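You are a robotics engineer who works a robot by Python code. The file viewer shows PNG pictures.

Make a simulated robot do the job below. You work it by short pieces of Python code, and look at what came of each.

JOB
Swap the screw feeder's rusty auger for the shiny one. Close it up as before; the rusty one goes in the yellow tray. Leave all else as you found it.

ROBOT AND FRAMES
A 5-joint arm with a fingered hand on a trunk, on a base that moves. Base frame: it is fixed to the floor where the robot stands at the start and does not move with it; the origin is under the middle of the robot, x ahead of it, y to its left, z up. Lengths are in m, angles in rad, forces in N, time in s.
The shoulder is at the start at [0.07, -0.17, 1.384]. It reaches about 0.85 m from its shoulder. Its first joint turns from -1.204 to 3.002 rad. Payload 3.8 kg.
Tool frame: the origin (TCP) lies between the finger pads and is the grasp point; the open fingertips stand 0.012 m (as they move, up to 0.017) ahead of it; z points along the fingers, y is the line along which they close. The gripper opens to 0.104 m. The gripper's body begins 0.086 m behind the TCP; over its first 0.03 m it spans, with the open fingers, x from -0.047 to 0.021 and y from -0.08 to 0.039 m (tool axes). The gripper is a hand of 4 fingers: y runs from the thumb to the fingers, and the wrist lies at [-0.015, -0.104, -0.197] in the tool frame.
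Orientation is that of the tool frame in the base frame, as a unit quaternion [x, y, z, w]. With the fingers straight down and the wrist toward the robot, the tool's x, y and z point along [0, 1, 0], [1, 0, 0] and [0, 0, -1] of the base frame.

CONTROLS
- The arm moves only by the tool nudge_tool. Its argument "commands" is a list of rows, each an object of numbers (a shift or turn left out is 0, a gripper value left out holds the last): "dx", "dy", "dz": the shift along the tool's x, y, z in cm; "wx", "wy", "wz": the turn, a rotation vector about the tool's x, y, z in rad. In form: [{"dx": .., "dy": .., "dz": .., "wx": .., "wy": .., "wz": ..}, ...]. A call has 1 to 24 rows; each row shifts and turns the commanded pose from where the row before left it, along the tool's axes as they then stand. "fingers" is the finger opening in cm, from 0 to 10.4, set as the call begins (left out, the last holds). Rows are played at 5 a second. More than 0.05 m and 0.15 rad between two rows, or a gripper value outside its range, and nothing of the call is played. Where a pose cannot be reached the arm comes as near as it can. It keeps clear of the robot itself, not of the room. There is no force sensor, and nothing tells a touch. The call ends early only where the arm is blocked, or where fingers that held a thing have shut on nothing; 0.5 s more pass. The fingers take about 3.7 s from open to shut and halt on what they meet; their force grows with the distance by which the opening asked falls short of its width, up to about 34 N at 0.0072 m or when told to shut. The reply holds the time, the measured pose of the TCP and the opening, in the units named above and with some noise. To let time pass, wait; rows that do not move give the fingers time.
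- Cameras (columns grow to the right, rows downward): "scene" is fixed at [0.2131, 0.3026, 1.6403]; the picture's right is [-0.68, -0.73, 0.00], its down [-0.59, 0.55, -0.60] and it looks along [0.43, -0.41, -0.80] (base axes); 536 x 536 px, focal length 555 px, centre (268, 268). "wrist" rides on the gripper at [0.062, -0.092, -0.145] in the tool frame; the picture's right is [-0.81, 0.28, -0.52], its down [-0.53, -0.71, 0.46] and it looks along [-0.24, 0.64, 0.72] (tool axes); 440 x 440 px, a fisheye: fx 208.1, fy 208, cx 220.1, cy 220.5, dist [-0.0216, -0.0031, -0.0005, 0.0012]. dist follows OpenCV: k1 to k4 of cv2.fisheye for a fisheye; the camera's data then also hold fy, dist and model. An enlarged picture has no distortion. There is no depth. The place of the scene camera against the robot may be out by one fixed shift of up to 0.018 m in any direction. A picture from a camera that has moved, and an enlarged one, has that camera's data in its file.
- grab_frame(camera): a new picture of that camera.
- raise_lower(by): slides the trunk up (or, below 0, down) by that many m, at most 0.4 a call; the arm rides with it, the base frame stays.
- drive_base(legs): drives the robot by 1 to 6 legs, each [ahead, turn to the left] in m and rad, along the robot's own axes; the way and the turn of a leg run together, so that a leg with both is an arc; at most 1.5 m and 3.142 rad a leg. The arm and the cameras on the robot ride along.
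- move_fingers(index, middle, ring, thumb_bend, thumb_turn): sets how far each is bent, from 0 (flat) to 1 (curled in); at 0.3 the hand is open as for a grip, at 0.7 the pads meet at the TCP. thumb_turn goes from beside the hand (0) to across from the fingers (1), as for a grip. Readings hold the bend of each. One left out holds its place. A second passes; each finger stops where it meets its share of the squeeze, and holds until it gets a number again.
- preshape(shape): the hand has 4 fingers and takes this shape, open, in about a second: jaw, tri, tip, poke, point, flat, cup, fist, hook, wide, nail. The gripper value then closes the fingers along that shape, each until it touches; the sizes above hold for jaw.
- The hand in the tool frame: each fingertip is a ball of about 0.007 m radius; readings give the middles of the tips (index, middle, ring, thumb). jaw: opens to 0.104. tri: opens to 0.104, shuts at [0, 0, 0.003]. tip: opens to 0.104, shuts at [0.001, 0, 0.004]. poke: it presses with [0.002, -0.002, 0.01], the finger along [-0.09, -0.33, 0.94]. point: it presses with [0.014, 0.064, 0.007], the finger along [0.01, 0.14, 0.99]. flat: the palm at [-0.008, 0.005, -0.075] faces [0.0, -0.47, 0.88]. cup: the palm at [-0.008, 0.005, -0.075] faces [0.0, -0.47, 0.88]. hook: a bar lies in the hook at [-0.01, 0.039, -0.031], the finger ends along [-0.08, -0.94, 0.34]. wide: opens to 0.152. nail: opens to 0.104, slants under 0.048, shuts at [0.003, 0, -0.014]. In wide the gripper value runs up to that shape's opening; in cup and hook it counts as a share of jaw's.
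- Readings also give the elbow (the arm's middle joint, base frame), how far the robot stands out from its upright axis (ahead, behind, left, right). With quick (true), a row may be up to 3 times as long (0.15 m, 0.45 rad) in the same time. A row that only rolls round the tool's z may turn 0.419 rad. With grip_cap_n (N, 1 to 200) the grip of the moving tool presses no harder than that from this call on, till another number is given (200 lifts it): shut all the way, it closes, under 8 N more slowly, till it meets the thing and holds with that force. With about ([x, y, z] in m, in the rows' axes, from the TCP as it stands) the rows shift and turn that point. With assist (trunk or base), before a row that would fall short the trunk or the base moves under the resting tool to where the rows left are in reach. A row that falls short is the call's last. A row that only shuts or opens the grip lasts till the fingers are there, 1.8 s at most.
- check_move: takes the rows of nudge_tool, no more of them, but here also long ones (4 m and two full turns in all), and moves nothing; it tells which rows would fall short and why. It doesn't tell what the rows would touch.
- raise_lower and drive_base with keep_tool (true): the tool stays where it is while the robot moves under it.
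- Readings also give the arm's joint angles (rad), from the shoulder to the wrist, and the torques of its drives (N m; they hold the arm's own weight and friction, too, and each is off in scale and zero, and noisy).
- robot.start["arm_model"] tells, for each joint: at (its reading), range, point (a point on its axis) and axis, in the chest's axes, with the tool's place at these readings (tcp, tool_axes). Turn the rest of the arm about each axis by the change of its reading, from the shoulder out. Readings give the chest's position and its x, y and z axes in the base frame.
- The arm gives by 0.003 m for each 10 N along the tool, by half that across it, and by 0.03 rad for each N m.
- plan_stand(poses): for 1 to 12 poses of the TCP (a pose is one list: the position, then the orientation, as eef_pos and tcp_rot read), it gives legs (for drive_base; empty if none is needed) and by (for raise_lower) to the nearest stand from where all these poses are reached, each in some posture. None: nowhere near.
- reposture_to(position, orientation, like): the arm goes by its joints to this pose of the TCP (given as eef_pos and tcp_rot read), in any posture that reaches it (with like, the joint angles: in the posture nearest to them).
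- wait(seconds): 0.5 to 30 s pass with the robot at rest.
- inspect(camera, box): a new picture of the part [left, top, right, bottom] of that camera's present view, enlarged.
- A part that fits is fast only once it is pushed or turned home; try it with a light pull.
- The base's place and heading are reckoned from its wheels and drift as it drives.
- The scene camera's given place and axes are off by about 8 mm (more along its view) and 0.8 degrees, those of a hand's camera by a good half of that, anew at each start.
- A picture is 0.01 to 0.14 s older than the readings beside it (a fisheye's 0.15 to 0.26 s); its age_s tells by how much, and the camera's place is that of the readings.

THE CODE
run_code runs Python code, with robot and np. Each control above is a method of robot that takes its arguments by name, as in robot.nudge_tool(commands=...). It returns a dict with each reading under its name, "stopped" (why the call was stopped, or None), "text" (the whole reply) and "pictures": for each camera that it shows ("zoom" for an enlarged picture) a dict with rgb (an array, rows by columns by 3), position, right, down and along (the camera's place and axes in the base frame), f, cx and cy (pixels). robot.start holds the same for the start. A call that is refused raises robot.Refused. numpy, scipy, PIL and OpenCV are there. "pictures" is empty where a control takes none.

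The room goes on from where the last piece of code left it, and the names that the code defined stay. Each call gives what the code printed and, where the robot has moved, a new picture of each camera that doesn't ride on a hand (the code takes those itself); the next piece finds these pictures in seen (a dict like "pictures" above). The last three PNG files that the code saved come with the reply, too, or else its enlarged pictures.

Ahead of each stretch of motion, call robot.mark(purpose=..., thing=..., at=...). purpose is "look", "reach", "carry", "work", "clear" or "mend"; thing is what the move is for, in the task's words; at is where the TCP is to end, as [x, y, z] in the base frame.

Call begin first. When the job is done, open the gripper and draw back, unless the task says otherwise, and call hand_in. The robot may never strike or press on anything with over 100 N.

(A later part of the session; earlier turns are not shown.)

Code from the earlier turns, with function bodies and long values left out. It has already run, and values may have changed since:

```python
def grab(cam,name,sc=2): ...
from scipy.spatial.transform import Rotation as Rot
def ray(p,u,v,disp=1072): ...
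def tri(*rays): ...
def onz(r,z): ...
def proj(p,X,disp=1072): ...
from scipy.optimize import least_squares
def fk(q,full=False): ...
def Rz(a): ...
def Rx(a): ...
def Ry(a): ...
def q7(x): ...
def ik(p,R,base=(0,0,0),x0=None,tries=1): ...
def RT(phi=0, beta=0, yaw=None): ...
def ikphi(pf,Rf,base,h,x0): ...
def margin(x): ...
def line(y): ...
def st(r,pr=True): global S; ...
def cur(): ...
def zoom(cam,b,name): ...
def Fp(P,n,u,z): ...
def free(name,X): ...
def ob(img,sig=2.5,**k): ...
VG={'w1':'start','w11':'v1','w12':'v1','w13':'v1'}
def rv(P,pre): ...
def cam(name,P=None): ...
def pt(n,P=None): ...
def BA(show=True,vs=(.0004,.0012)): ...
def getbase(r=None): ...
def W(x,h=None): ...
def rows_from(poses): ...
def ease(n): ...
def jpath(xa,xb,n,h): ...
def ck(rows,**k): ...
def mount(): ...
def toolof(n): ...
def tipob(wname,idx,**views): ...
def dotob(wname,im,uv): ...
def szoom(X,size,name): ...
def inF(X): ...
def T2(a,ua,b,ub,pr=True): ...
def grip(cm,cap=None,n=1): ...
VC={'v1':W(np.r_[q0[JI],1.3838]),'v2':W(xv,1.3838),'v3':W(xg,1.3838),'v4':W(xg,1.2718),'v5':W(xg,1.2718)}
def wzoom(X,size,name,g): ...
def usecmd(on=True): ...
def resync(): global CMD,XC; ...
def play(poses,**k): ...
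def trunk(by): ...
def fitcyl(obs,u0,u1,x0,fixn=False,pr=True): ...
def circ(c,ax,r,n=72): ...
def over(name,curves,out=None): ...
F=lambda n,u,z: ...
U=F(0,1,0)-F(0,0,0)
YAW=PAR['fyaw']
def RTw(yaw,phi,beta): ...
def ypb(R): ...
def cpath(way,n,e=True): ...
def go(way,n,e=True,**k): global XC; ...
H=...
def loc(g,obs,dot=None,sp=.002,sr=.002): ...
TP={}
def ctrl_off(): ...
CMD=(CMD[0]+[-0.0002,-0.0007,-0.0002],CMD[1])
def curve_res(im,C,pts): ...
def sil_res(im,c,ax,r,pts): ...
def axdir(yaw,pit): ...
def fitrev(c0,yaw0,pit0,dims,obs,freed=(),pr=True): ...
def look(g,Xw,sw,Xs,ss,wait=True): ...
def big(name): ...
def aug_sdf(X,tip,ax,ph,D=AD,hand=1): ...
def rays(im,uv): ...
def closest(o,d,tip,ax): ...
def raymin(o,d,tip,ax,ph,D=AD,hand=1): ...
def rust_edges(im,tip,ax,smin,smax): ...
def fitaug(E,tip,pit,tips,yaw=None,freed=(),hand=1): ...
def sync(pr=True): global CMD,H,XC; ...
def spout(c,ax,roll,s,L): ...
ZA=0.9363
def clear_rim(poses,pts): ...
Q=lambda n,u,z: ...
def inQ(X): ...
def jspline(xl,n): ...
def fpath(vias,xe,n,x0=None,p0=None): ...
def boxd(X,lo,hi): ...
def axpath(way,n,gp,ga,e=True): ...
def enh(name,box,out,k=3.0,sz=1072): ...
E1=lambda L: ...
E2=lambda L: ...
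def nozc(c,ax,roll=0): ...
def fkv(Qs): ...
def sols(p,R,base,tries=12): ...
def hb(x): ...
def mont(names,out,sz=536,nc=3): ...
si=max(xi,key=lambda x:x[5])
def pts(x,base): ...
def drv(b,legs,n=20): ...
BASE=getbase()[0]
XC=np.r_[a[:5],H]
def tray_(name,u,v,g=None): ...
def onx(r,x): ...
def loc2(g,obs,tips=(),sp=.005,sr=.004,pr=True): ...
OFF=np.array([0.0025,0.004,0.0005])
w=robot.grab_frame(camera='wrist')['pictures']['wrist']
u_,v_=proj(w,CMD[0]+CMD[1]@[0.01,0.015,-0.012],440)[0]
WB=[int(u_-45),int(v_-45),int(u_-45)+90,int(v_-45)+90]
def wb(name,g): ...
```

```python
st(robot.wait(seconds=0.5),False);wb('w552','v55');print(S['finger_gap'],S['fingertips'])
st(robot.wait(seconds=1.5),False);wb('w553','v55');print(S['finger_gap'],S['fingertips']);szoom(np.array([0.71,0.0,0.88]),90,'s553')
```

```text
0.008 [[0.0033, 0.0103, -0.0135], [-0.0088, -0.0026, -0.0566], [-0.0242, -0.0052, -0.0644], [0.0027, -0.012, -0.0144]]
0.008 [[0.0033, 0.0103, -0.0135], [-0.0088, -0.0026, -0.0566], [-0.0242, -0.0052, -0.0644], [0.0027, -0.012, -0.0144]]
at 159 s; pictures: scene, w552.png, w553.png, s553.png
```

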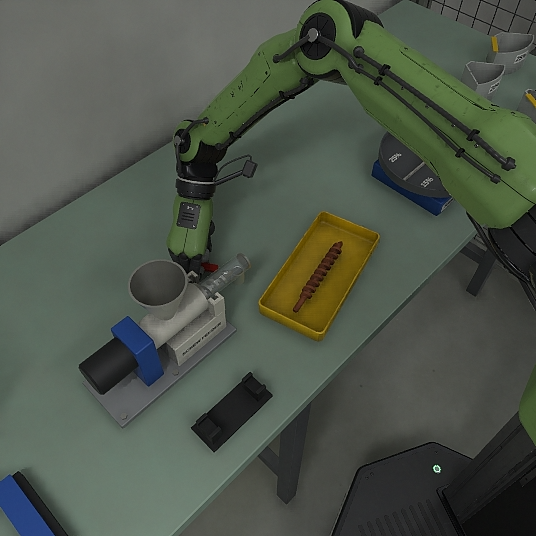

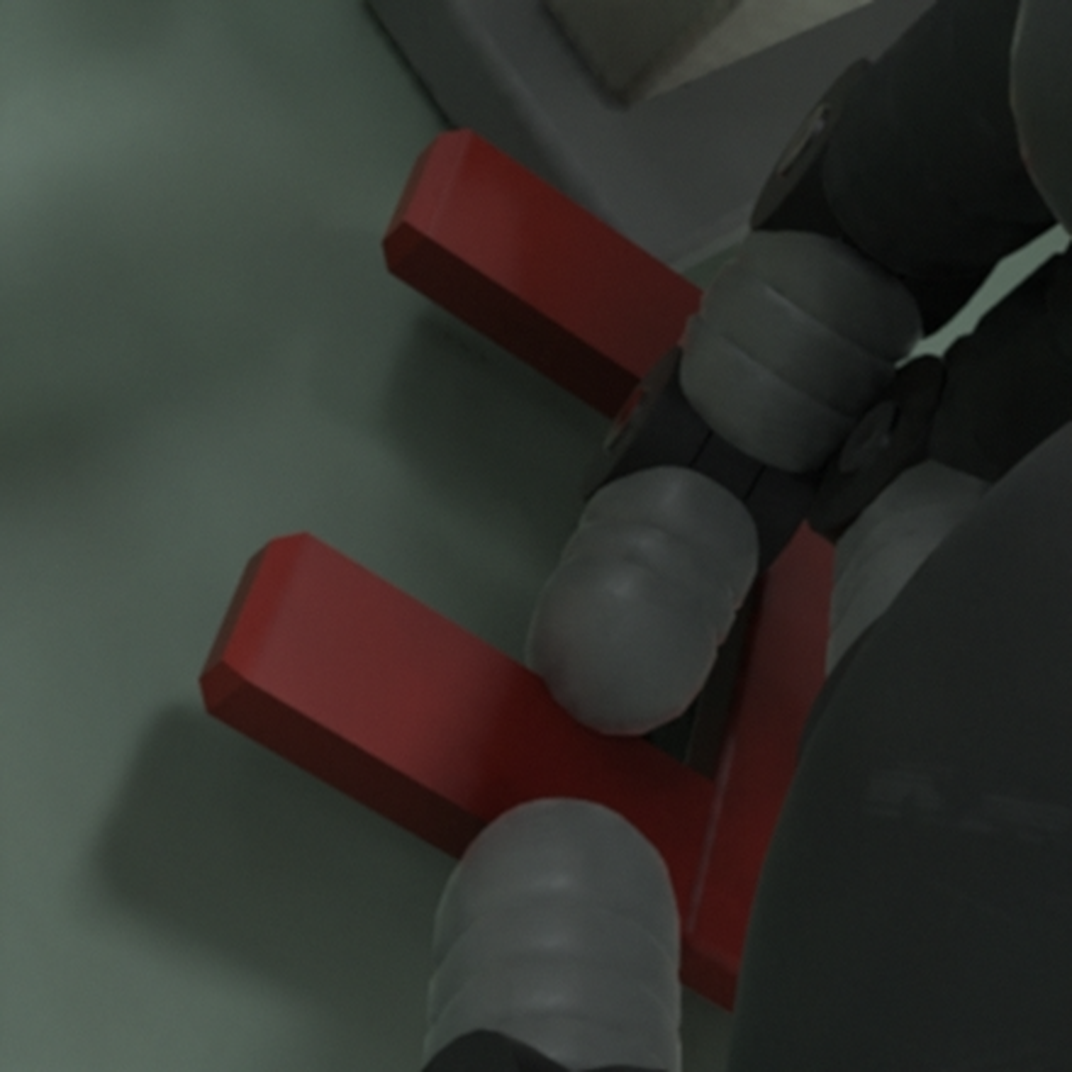

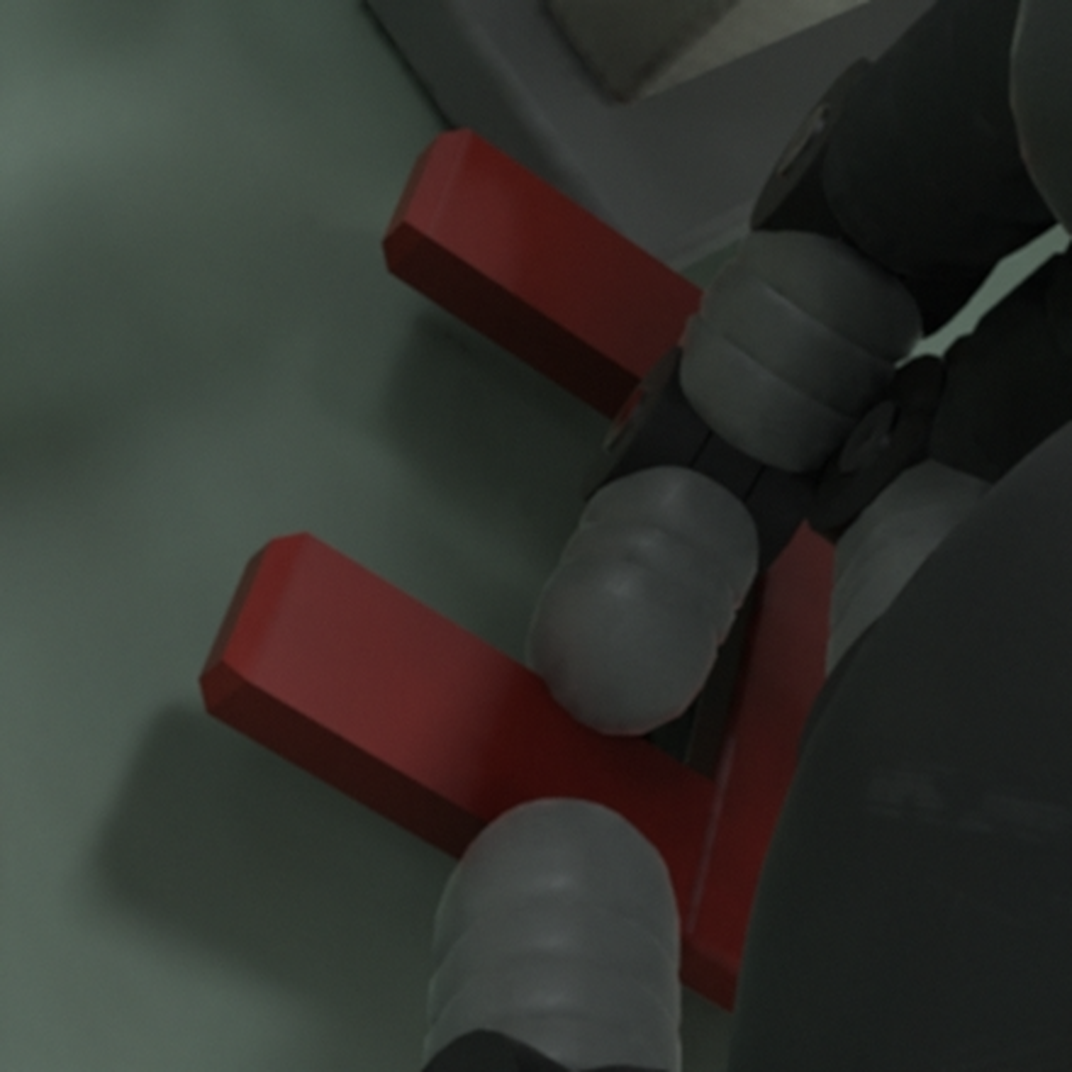

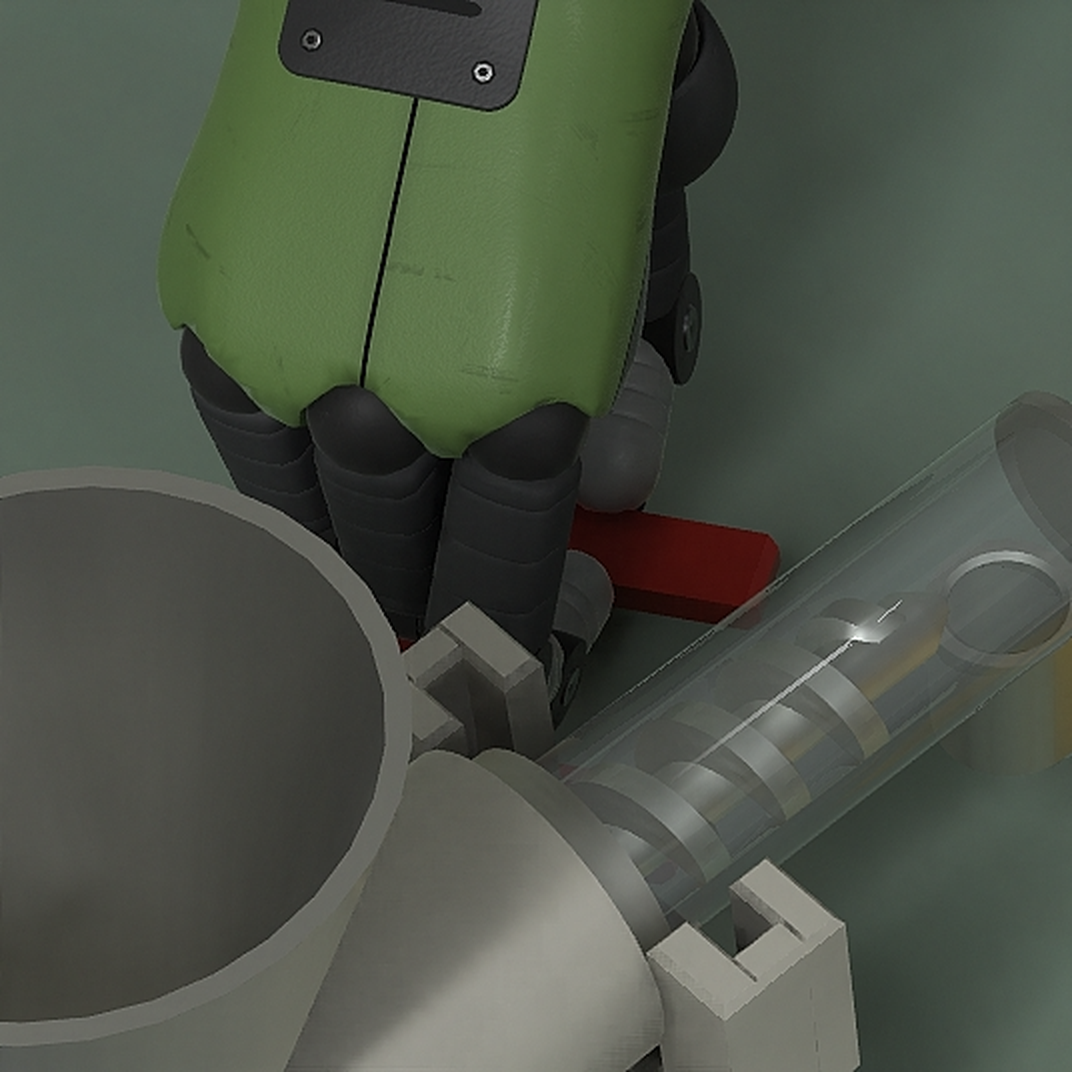

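```python
sync()
CD=dict(wo=0.0288,wi=0.0155,ac=0.0373,al=0.040,t=0.003,top=-0.0348)
def CM(D=None):
    D=D or CD;wo,wi,ac,t,top=D['wo'],D['wi'],D['ac'],D['t'],D['top']
    return dict(A=(ac,-wi,-t),B=(ac,-wo,-t),C=(ac,-wo,t),A2=(ac,-wi,t),D=(ac,wo,-t),D2=(ac,wo,t),E=(ac,wi,-t),G=(ac,wi,t),U=(0,-wi,-t),J=(0,-wo,-t),U2=(0,-wi,t),J2=(0,-wo,t),V=(0,wi,-t),V2=(0,wi,t),K=(0,wo,-t),K2=(0,wo,t),T=(top,-wo,-t),T2=(top,-wo,t),S=(top,wo,-t),S2=(top,wo,t))
def fitclip(obs,p0,R0_,free=(),pr=True):
    def f(x):
        M=CM(dict(CD,**dict(zip(free,x[6:]))));R=Rot.from_rotvec(x[3:6]).as_matrix()@R0_
        return np.concatenate([(proj(cam(im),np.array([x[:3]+R@np.array(M[k]) for k in d]))-np.array(list(d.values()))).ravel() for im,d in obs.items()])
    s=least_squares(f,np.r_[p0,0,0,0,[CD[k] for k in free]],x_scale=.001,loss='soft_l1',f_scale=2)
    sd=np.sqrt(np.diag(np.linalg.pinv(s.jac.T@s.jac)))*2
    if pr: print('res',s.fun.round(0),'sd',(sd*1e3).round(1),dict(zip(free,(s.x[6:]*1e3).round(1).tolist())))
    return s.x[:3],Rot.from_rotvec(s.x[3:6]).as_matrix()@R0_
def inhand(pc,Rc,P):
    p,R=P;a,b=R.T@(pc-p),R.T@Rc;print('in hand',(a*1e3).round(1),(Rot.from_matrix(b).as_rotvec()*1e3).round(0));return a,b
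usecmd()
p,R=VC['v54'];o={'w542':dict(A=(314,526),B=(246,675),C=(211,706),D=(496,120),E=(451,226),G=(412,262),U=(726,778),J=(690,938))}
inhand(*fitclip(o,p+R@[-.008,.021,-.01],R,free=('wi','ac','t')),VC['v54'])
inhand(*fitclip(o,p+R@[-.008,.021,-.01],R),VC['v54'])
p,R=VC['v55'];o={'w553':dict(A=(307,532),B=(243,680),C=(209,711),D=(470,129),E=(428,236),G=(390,271),U=(715,780),J=(686,938))}
cH,RH=inhand(*fitclip(o,p+R@[-.008,.021,-.01],R),VC['v55'])
```

```text
sync dp [-0.   0.  -0.1] dr [ 0.3 -0.1 -0.2] H model 1.2247 H 1.2262 chest 1.2261 [-0.679, 0.261] res 0.0006
res [-0. -1.  1. -0.  0.  1. -0. -0. -3. -0.  2.  1.  2.  2. -3. -1.] sd [ 0.3  3.1  3.3 19.9 22.8  7.5  0.2  1.1  0.2] {'wi': 15.7, 'ac': 35.6, 't': 2.8}
in hand [ -5.7  16.7 -15.3] [ 27. -27.  18.]
res [ 0. -1.  1.  1. -0. -0.  1. -3. -3.  1.  0.  1.  4.  3. -3. -2.] sd [0.2 0.5 0.7 9.2 9.7 3.6] {}
in hand [ -8.5  20.3 -10.7] [-16. -15.   7.]
res [ 0. -1.  3.  0. -2.  1.  1. -1. -1. -0. -0.  2.  4.  2. -3. -2.] sd [ 0.2  0.6  0.8  9.2 10.4  3.8] {}
in hand [-8.  20.6 -8.6] [ 25.   9. -13.]
at 159 s; pictures: scene
```

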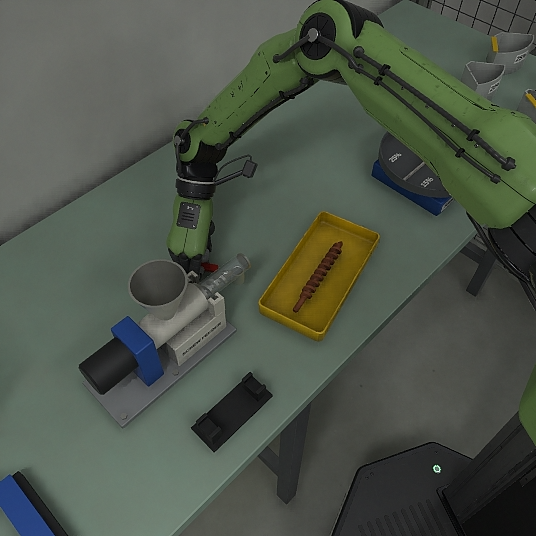

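```python
OFF=np.array([0.0015,0.0045,0.0008])
def RC(tau=0,yaw=0,roll=0): return Rz(YAW+yaw)@Rx(-tau)@Ry(roll)@np.array([[0,-1,0],[0,0,1],[-1,0,0.]])
def toolfor(feet,Rc):
    R=Rc@RH.T;return feet-Rc@[0.04,0,0]-R@cH,R
def clr(X):
    f=np.array([inF(x) for x in X]);n,u,z=f.T;d={}
    def cyl(r,u0,u1,zc): return np.hypot(np.maximum(np.hypot(n,z-zc)-r,0),np.maximum(np.maximum(u0-u,u-u1),0))
    def box(lo,hi): return np.linalg.norm(np.maximum(np.maximum(np.array(lo)-f,f-np.array(hi)),0),axis=1)
    d['noz']=cyl(.0148,-.078,.02,0.9348+0.035*np.minimum(u-.02,0));d['fl']=cyl(.02,.014,.021,.935);d['bar']=cyl(.0265,.0205,.13,ZA)
    d['post']=box([-.036,0,.85],[.036,.02,.947]);d['plate']=box([-.05,-.008,.85],[.05,.22,.86]);d['bench']=z-.8513
    rr=np.hypot(n,u-.079);d['hop']=np.hypot(np.maximum(rr-np.clip(.041-(1.03-z)*.38,.01,.041),0),np.maximum(z-1.03,0))
    return d
CPTS=np.array([(a,b,c) for a in (-.035,0,.02,.04) for b in (-.029,-.0155,.0155,.029) for c in (-.003,.003)])
HPT=[((.003,.010,-.0135),.0075),((.004,.024,-.023),.010),((.007,.040,-.038),.0105),((.012,.032,-.07),.012),((.012,.015,-.082),.012),((.012,-.01,-.095),.012),((.003,-.013,-.0145),.008),((.003,-.036,-.03),.012),((.003,-.04,-.07),.019),((.062,-.092,-.15),.025),((-.036,.03,-.07),.012),((-.025,.03,-.035),.011),((-.009,.03,-.035),.011),((-.015,-.104,-.197),.05)]
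def chk(poses,off=None,clip=True):
    off=OFF if off is None else off
    for p,R in poses:
        p=p+off;s=str((inF(p)*1e3).round(0))
        if clip:
            d=clr(p+(cH+CPTS@RH.T)@R.T);k=min(d,key=lambda k:d[k].min());s+=' clip %s %.1f'%(k,d[k].min()*1e3)
        d=clr(p+np.array([q for q,_ in HPT])@R.T);rr=np.array([r for _,r in HPT]);k=min(d,key=lambda k:(d[k]-rr).min());s+=' hand %s[%d] %.1f'%(k,(d[k]-rr).argmin(),(d[k]-rr).min()*1e3)
        print(s)
for tau in [0,0.05,0.1]:
  for z in [0.957,0.935]:
    p,R=toolfor(F(0,0.0098,z),RC(tau));x,e=ik(p-OFF,R,BASE,si);print(tau,z,x,round(e,5),end=' ');chk([(p-OFF,R)],clip=False)
```

```text
0 0.957 [-0.4645  1.3565  1.2881  1.483  -0.5037  1.2163] 0.0 [ 20.  19. 989.] hand noz[4] 18.2
0 0.935 [-0.4645  1.3565  1.2881  1.483  -0.5037  1.1943] 0.0 [ 20.  19. 967.] hand noz[4] -3.3
0.05 0.957 [-0.4879  1.3841  1.3018  1.4549 -0.4837  1.22  ] 0.0 [ 20.  21. 988.] hand bar[0] 20.5
0.05 0.935 [-0.4879  1.3841  1.3018  1.4549 -0.4837  1.198 ] 0.0 [ 20.  21. 966.] hand noz[4] 0.2
0.1 0.957 [-0.5107  1.4122  1.315   1.4272 -0.4627  1.2236] 0.0 [ 20.  22. 988.] hand bar[0] 19.9
0.1 0.935 [-0.5107  1.4122  1.315   1.4272 -0.4627  1.2016] 0.0 [ 20.  22. 966.] hand noz[3] 3.2
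at 159 s; pictures: none, as the robot has not moved
```

```python
p,R=toolfor(F(0,0.009,0.960),RC(0.1));xe,e=ik(p-OFF,R,BASE,si);print(xe)
def near(x0,p):
    s=least_squares(lambda x:np.r_[(W(np.r_[x,H])[0]-p)*100,x-x0[:5]],x0[:5]);return np.r_[s.x,H]
xa=near(XC+(xe-XC)*0.18,F(0.095,-0.062,0.915)-OFF);xb=near(XC+(xe-XC)*0.55,F(0.085,-0.052,0.985)-OFF);xc=near(XC+(xe-XC)*0.85,F(0.04,-0.012,1.005)-OFF)
ps=jspline([XC,xa,xb,xc,xe],24);chk(ps)
rows=rows_from(ps);print(ck(rows));print([round(np.linalg.norm([r[k] for k in('dx','dy','dz')]),1) for r in rows],[round(np.linalg.norm([r[k] for k in('wx','wy','wz')]),2) for r in rows])
```

```text
[-0.5126  1.4115  1.3134  1.4291 -0.4647  1.2273]
[ 84. -49. 856.] clip plate 4.6 hand bench[0] 10.4
[ 86. -50. 862.] clip plate 9.7 hand bench[0] 16.4
[ 88. -52. 867.] clip plate 16.9 hand bench[6] 22.1
[ 90. -54. 875.] clip plate 25.9 hand post[2] 28.1
[ 93. -56. 883.] clip post 30.0 hand post[2] 32.6
[ 95. -59. 892.] clip noz 32.2 hand post[2] 37.2
[ 96. -61. 902.] clip noz 28.0 hand post[2] 41.4
[ 95. -62. 912.] clip noz 25.0 hand post[2] 45.7
[ 93. -62. 924.] clip noz 22.1 hand noz[2] 48.1
[ 91. -61. 937.] clip noz 22.5 hand noz[2] 52.5
[ 88. -60. 951.] clip noz 27.3 hand noz[1] 57.5
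[ 85. -58. 965.] clip noz 34.4 hand noz[1] 62.7
[ 84. -56. 976.] clip noz 40.6 hand noz[1] 68.3
[ 85. -52. 984.] clip noz 44.1 hand noz[1] 72.4
[ 85. -47. 989.] clip noz 43.9 hand noz[1] 73.1
[ 78. -39. 993.] clip noz 41.1 hand noz[1] 70.1
[ 68. -30. 997.] clip noz 37.7 hand noz[1] 65.4
[  56.  -21. 1001.] clip noz 35.6 hand noz[1] 60.7
[  44.  -14. 1004.] clip noz 33.7 hand noz[1] 57.1
[  35.   -9. 1005.] clip noz 32.2 hand noz[1] 53.9
[  29.   -2. 1003.] clip noz 28.7 hand noz[1] 48.9
[  26.    5. 1000.] clip post 22.9 hand bar[0] 41.6
[ 24.  12. 996.] clip post 18.0 hand bar[0] 33.5
[ 22.  17. 992.] clip fl 12.4 hand bar[0] 26.8
[ 20.  21. 990.] clip fl 8.5 hand bar[0] 22.0
every row is in reach
[np.float64(0.6), np.float64(0.6), np.float64(0.8), np.float64(0.9), np.float64(1.0), np.float64(1.0), np.float64(1.0), np.float64(1.1), np.float64(1.3), np.float64(1.4), np.float64(1.4), np.float64(1.2), np.float64(0.9), np.float64(0.7), np.float64(1.1), np.float64(1.4), np.float64(1.5), np.float64(1.4), np.float64(1.1), np.float64(0.9), np.float64(0.9), np.float64(0.8), np.float64(0.7), np.float64(0.5)] [np.float64(0.02), np.float64(0.03), np.float64(0.03), np.float64(0.04), np.float64(0.05), np.float64(0.06), np.float64(0.07), np.float64(0.09), np.float64(0.11), np.float64(0.13), np.float64(0.13), np.float64(0.13), np.float64(0.13), np.float64(0.12), np.float64(0.12), np.float64(0.12), np.float64(0.11), np.float64(0.1), np.float64(0.08), np.float64(0.06), np.float64(0.05), np.float64(0.05), np.float64(0.04), np.float64(0.03)]
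at 159 s; pictures: scene
```

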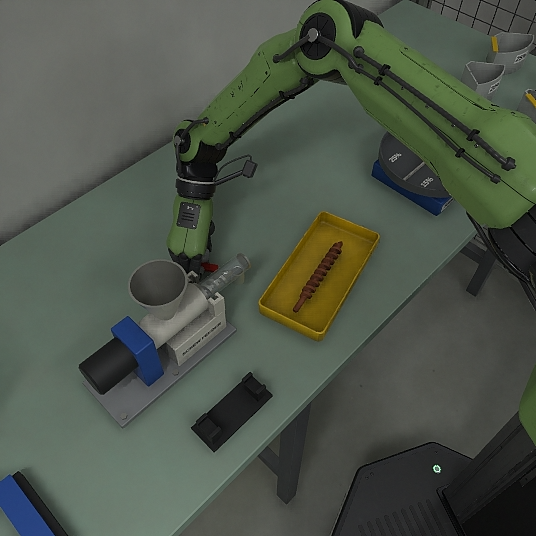

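```python
play(ps);XC=np.r_[xe[:5],H]
st(robot.wait(seconds=0.5));print(S['fingertips']);sync()
wb('w561','v56');wzoom(F(0,0.005,0.96)-OFF,110,'w562','v56');szoom(F(0,0.005,0.975),90,'s561')
```

```text
t 165.3 stop None p [0.6444, 0.0569, 0.9886] q [0.533, -0.51, -0.494, -0.46] gap 0.0079 
  j [-0.515, 1.414, 0.0, 1.316, 0.0, 1.429, -0.469] tq [3.38, 11.68, 0.18, 0.65, -0.1, 0.55, 0.08] 
  base [0.0914, -0.1368, 1.126] chest [0.0907, -0.137, 1.2261] bend [0.74, 1.0, 1.0, 0.5, 1.0]
  err mm [-1.6  0.6 -0.3] mrad [ 2.1 -1.3  2.3]
t 165.8 stop None p [0.6444, 0.0568, 0.9886] q [0.533, -0.51, -0.494, -0.46] gap 0.0079 
  j [-0.515, 1.414, 0.0, 1.316, 0.0, 1.429, -0.469] tq [4.46, 11.84, 0.22, 0.62, -0.16, 0.49, 0.13] 
  base [0.0914, -0.1368, 1.126] chest [0.0907, -0.137, 1.2261] bend [0.74, 1.0, 1.0, 0.5, 1.0]
[[0.0028, 0.0096, -0.0126], [-0.0088, -0.0026, -0.0566], [-0.0256, -0.0042, -0.0637], [0.0019, -0.0141, -0.0148]]
sync dp [-0.4  0.2 -0.2] dr [-0.2  0.2 -0. ] H model 1.2262 H 1.2262 chest 1.2261 [-0.679, 0.261] res 0.0006
at 166 s; pictures: scene, w561.png, w562.png, s561.png
```

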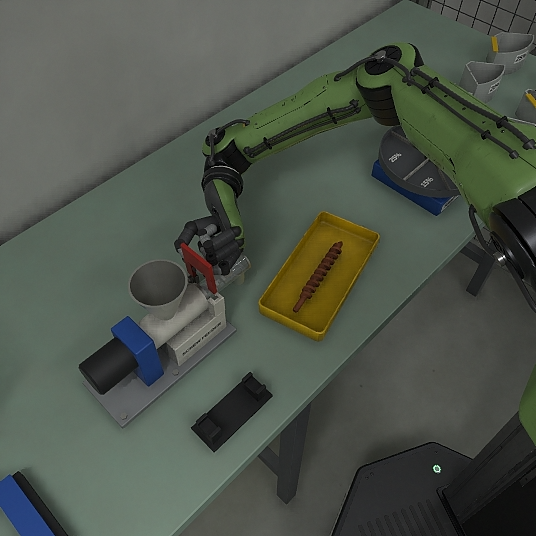

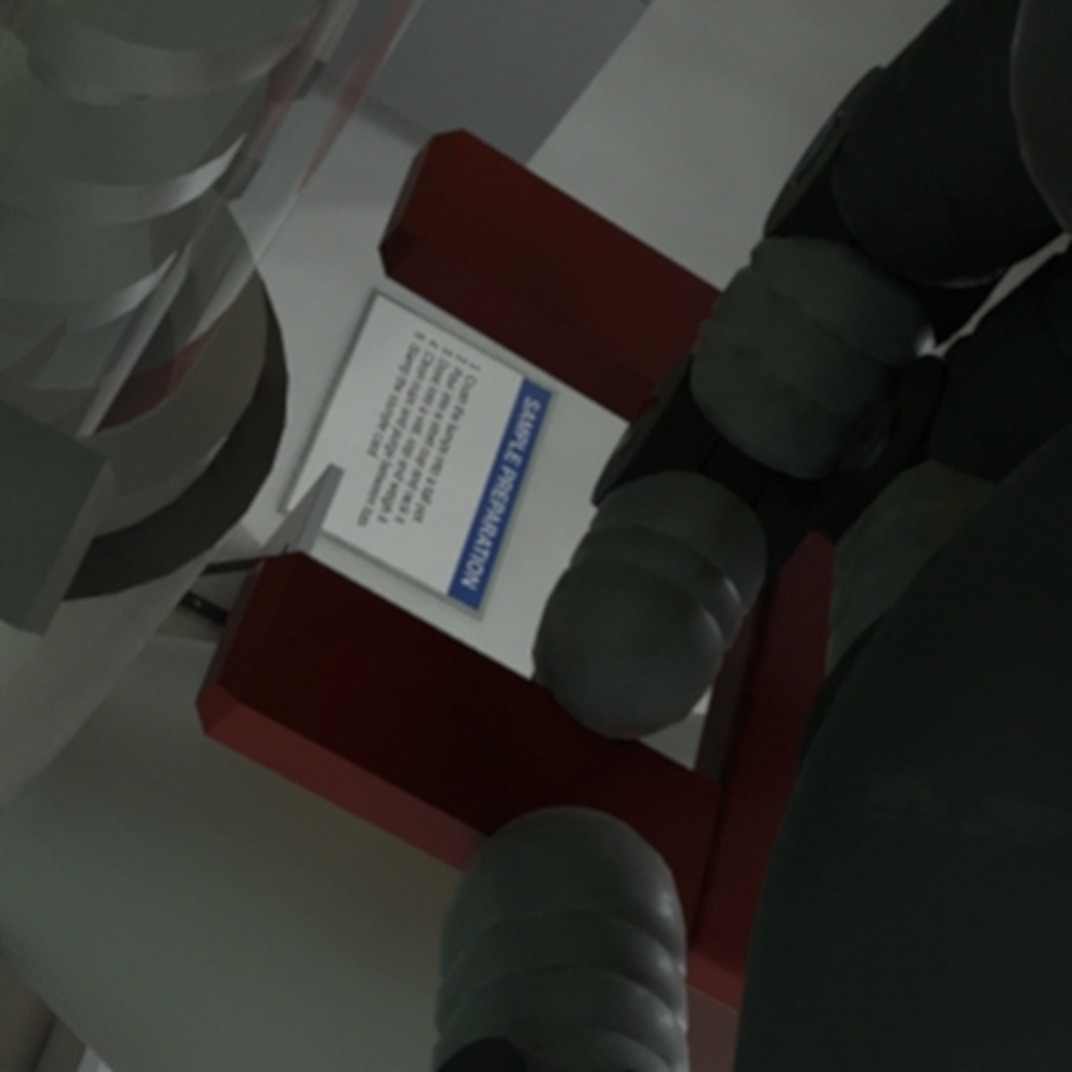

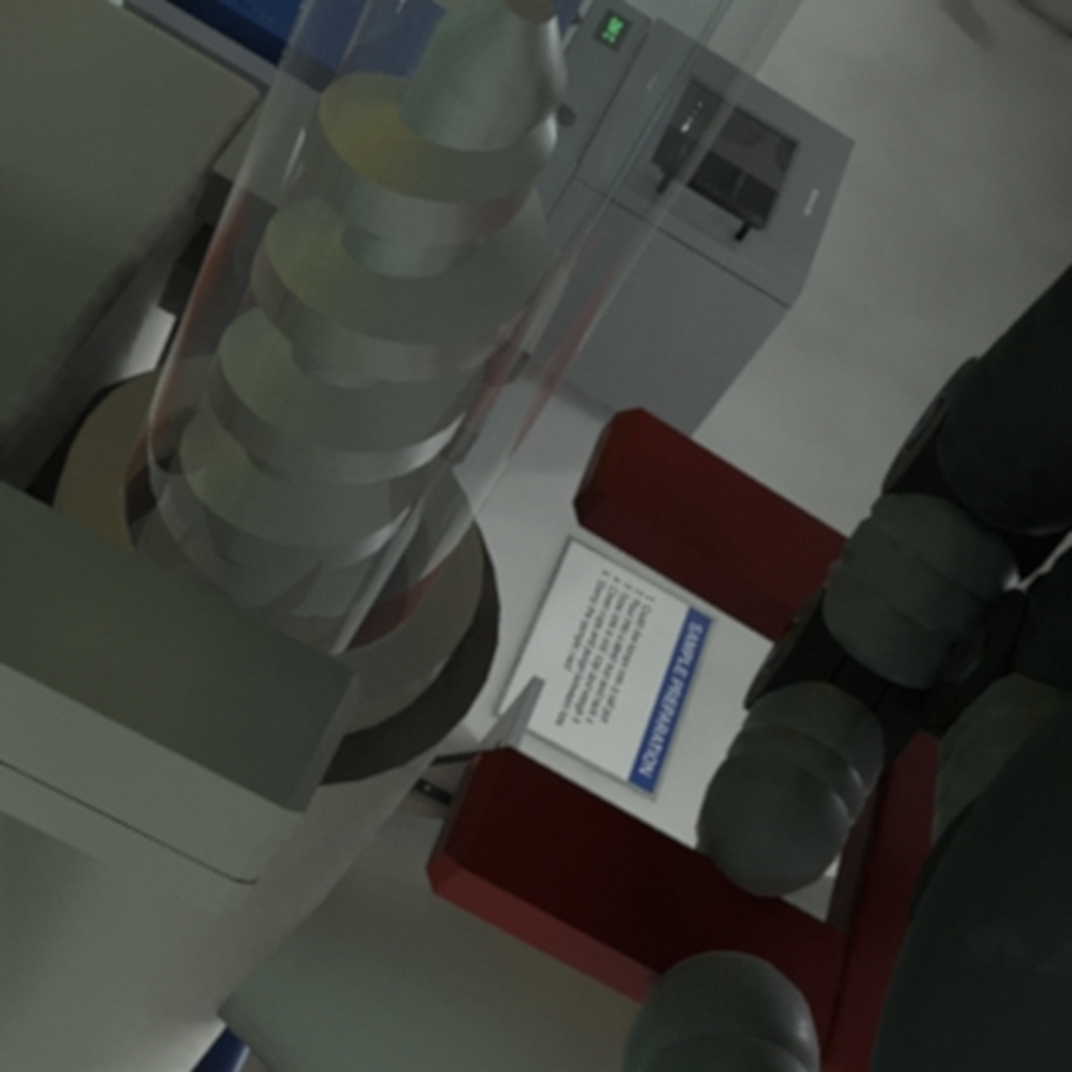

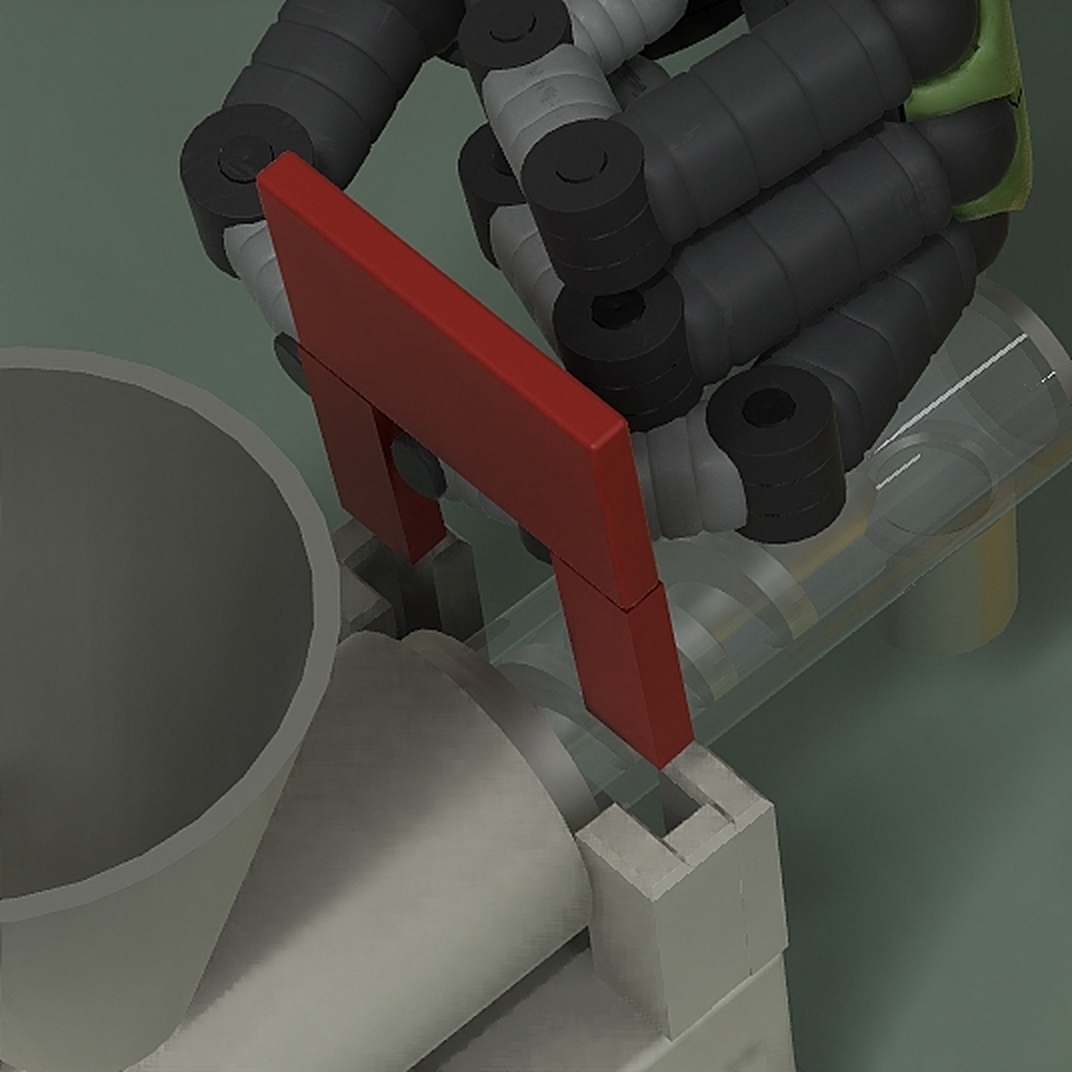

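```python
wzoom(F(0.015,0.005,0.925)-OFF,150,'w563','v56');usecmd()
def bx(n0,n1,u0,u1,z0,z1):
    return [F(n0,u0,z0),F(n0,u0,z1),F(n1,u0,z1),F(n1,u0,z0),F(n1,u0,z1),F(n1,u1,z1),F(n1,u1,z0),F(n1,u1,z1),F(n0,u1,z1),F(n0,u0,z1)]
PM=[bx(.0216,.0359,0,.0201,.9135,.947),bx(-.0216,-.0359,0,.0201,.9135,.947),circ(F(0,.0205,ZA),U,0.0258)]
over('w563',PM)
enh('w562',(0,536,536,1072),'e1',k=2.5)
enh('s561',(290,420,826,956),'e2',k=1.8)
```

```text
at 166 s; pictures: w563_o.png, e1.png, e2.png
```

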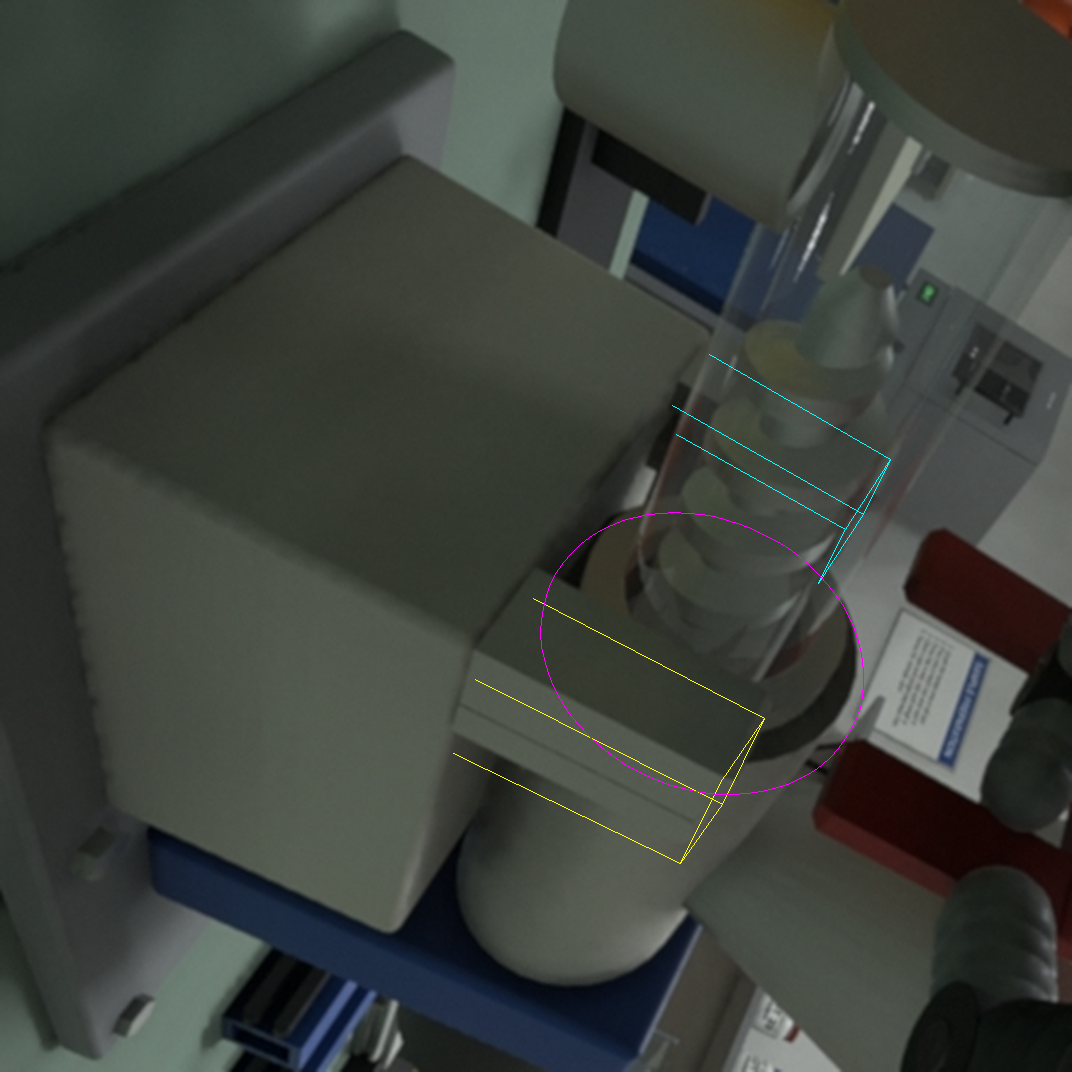

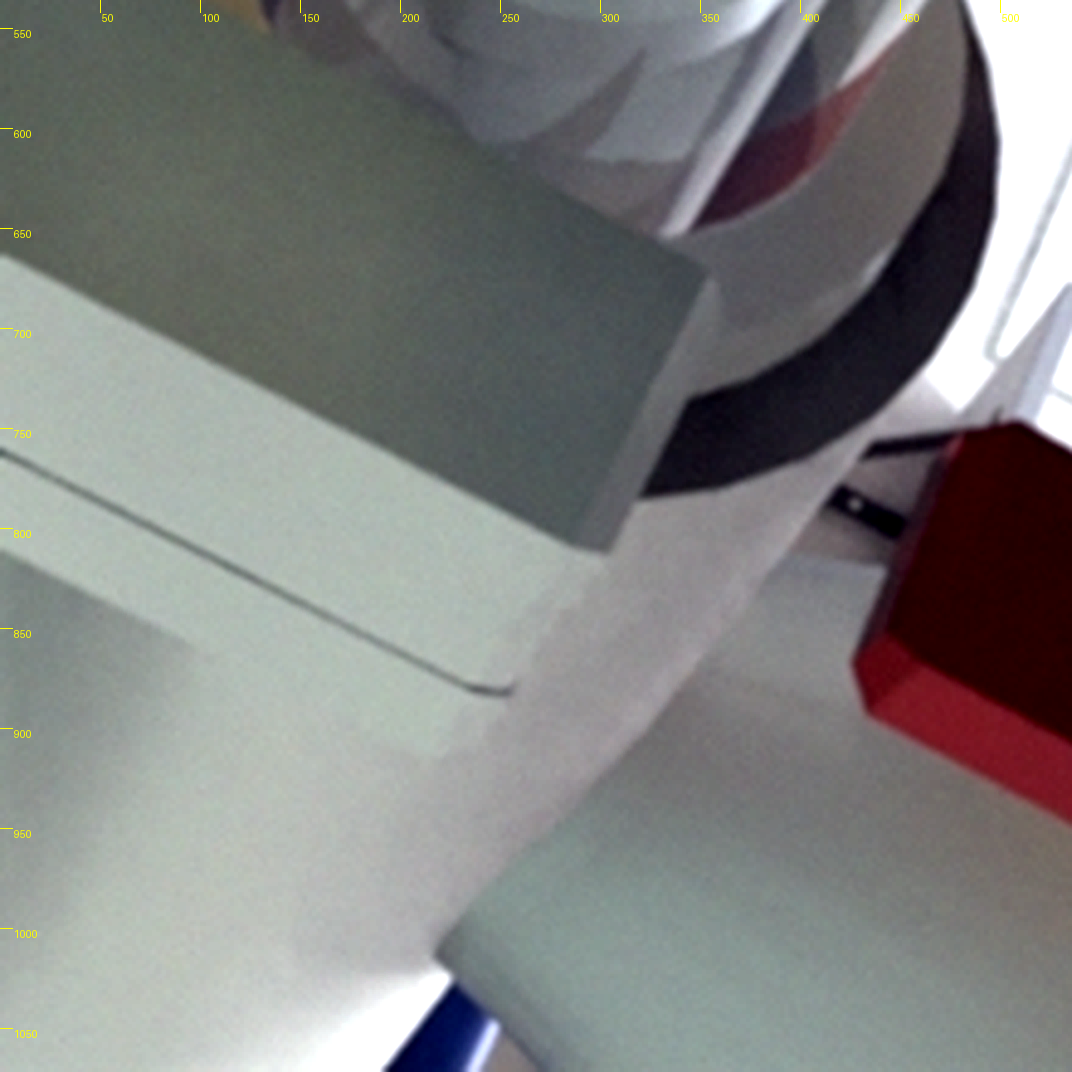

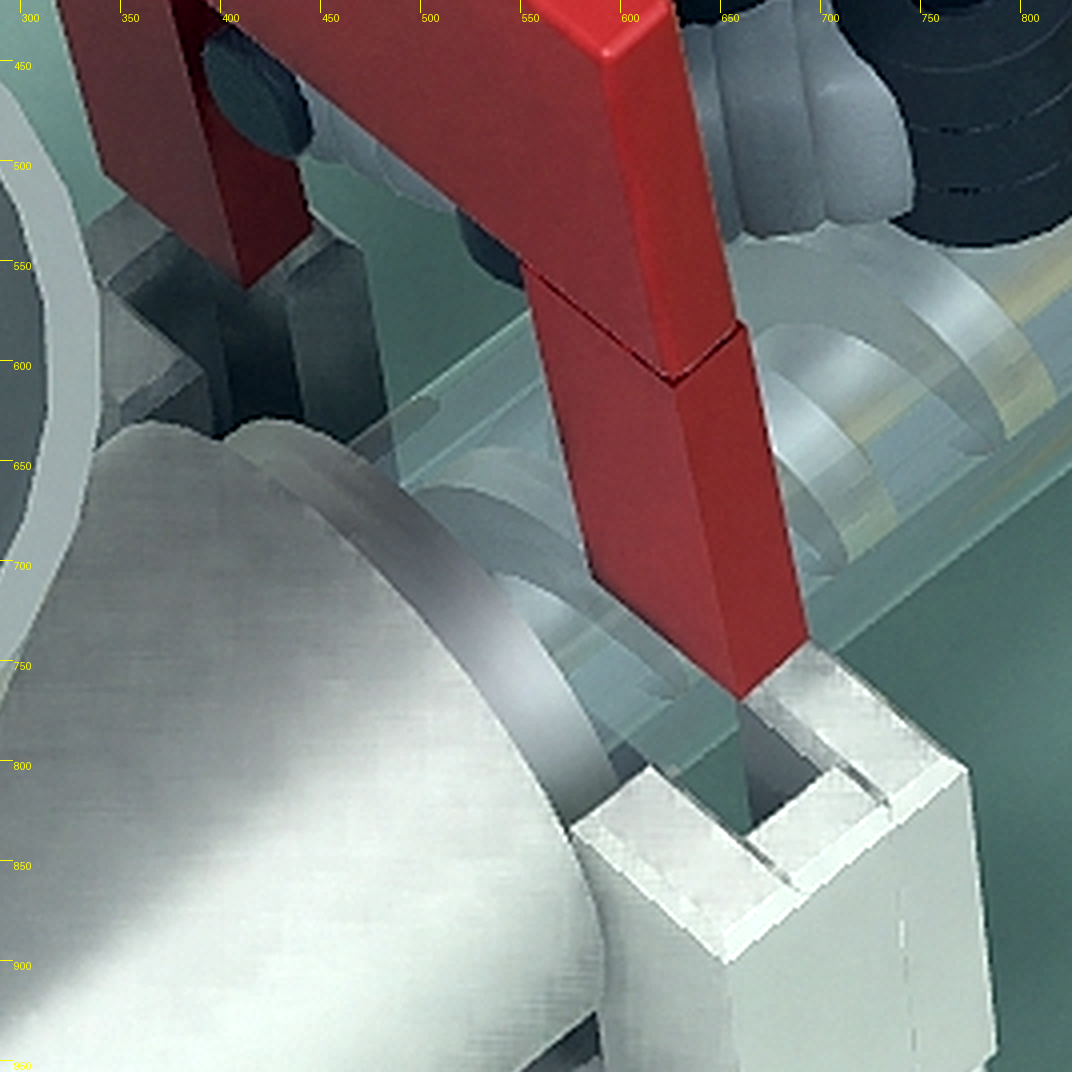

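```python
loc2('v56',{'w562':[('o_fof',(286,809)),('o_fif',(353,670))],'w563':[(F(.0359,0,.9135),(476,651)),(F(.0216,0,.9135),(537,569)),('o_nof0',(713,333)),('o_nof',(885,432))]},sr=.003)
for k,uv in dict(nob=(654,902),nof=(774,805),nib=(575,836),fif=(471,544),far_front=(434,568),far_back=(391,607),near_front=(660,772),near_gf=(738,832),near_gb=(692,870),near_wall=(690,824),far_wall=(360,558)).items():
    print(k,(inF(onz(ray(cam('s561'),*uv),0.9468))*1e3).round(1))
oc={'s561':dict(S2=(594,449),S=(627,421),T2=(256,176),T=(289,148),K2=(626,611),K=(662,582),J2=(299,343),U2=(372,405),V2=(552,551),D2=(661,769),D=(694,740),G=(586,708),C=(341,506),A2=(413,564),A=(446,537)),
'w561':dict(A=(302,552),B=(237,702),C=(207,735),D=(464,129),G=(387,276),U=(720,785),J=(692,946))}
p,R=TP['v56']
def rep(pc,Rc):
    for k,b in (('far',-0.0255),('near',0.0255)): print(k,'foot',(inF(pc+Rc@[0.04,b,0])*1e3).round(1))
    s=least_squares(lambda a:Rot.from_matrix(RC(*a)@Rc.T).as_rotvec(),[0,0,0]);print('tau,yaw,roll',s.x.round(3),'top',(inF(pc+Rc@[CD['top'],0,0])*1e3).round(1))
pc,Rc=fitclip(oc,p+R@cH,R@RH);rep(pc,Rc);inhand(pc,Rc,TP['v56'])
pc,Rc=fitclip(oc,p+R@cH,R@RH,free=('wo','wi','ac','t','top'));rep(pc,Rc);inhand(pc,Rc,TP['v56'])
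over('w563',PM)
```

```text
loc v56 true-cmd mm [2.5 2.3 1.6] mrad [ 0.2  1.7 -0.7] res [-0.  -1.  -0.2  0.3  0.1 -0.2 -0.8  0.6 -0.7 -0.6  2.1  1.6]
nob [-36.   20.4 946.8]
nof [-36.    0.  946.8]
nib [-21.7  20.7 946.8]
fif [ 21.8   0.1 946.8]
far_front [ 22.3   5.9 946.8]
far_back [ 21.5  13.9 946.8]
near_front [-22.1   6.7 946.8]
near_gf [-35.8   6.  946.8]
near_gb [-35.9  13.8 946.8]
near_wall [-30.6   9.4 946.8]
far_wall [ 30.3  11.6 946.8]
res [  0.   2.   5.  -2.  -3.   3.   1.   0.   1.  -1.   0.  -4.  -3.   1.  -1.  -1.  -3.  -4.  -2.  -2.  -1.  -4.  -2.  -2.  -1.   1.  -1.   2.   0.
  -1.   1.  -4.   9.  -1.   4.  -5.  -4.   2.  -3.   3.  -1. -11.  -7. -17.] sd [0.1 0.1 0.1 3.3 2.7 3.3] {}
far foot [ 24.7  11.4 960.8]
near foot [-26.3   9.4 959.4]
tau,yaw,roll [ 0.065  0.039 -0.028] top [  -3.    15.2 1034.7]
in hand [-8.8 23.1 -6.7] [-14. -26. -46.]
res [  0.   3.   3.  -0.  -5.   0.  -3.  -1.   2.  -1.  -0.  -2.  -4.  -3.  -3.  -5.  -2.  -4.   0.   1.  -0.   0.   0.   1.  -1.  -0.  -1.   0.  -2.
  -1.  -1.  -1.   6.   0.   3.  -4.  -3.   1.  -0.  -1.   0.  -4.  -6. -11.] sd [0.2 0.2 0.2 4.3 4.4 4.3 0.1 0.1 0.2 0.1 0.6] {'wo': 29.2, 'wi': 15.9, 'ac': 37.7, 't': 2.8, 'top': -34.6}
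far foot [ 24.4  11.4 961.1]
near foot [-26.5   9.7 959.9]
tau,yaw,roll [ 0.065  0.033 -0.023] top [  -2.9   15.4 1035.1]
in hand [-9.2 23.1 -6.6] [ -8. -25. -41.]
at 166 s; pictures: w563_o.png
```

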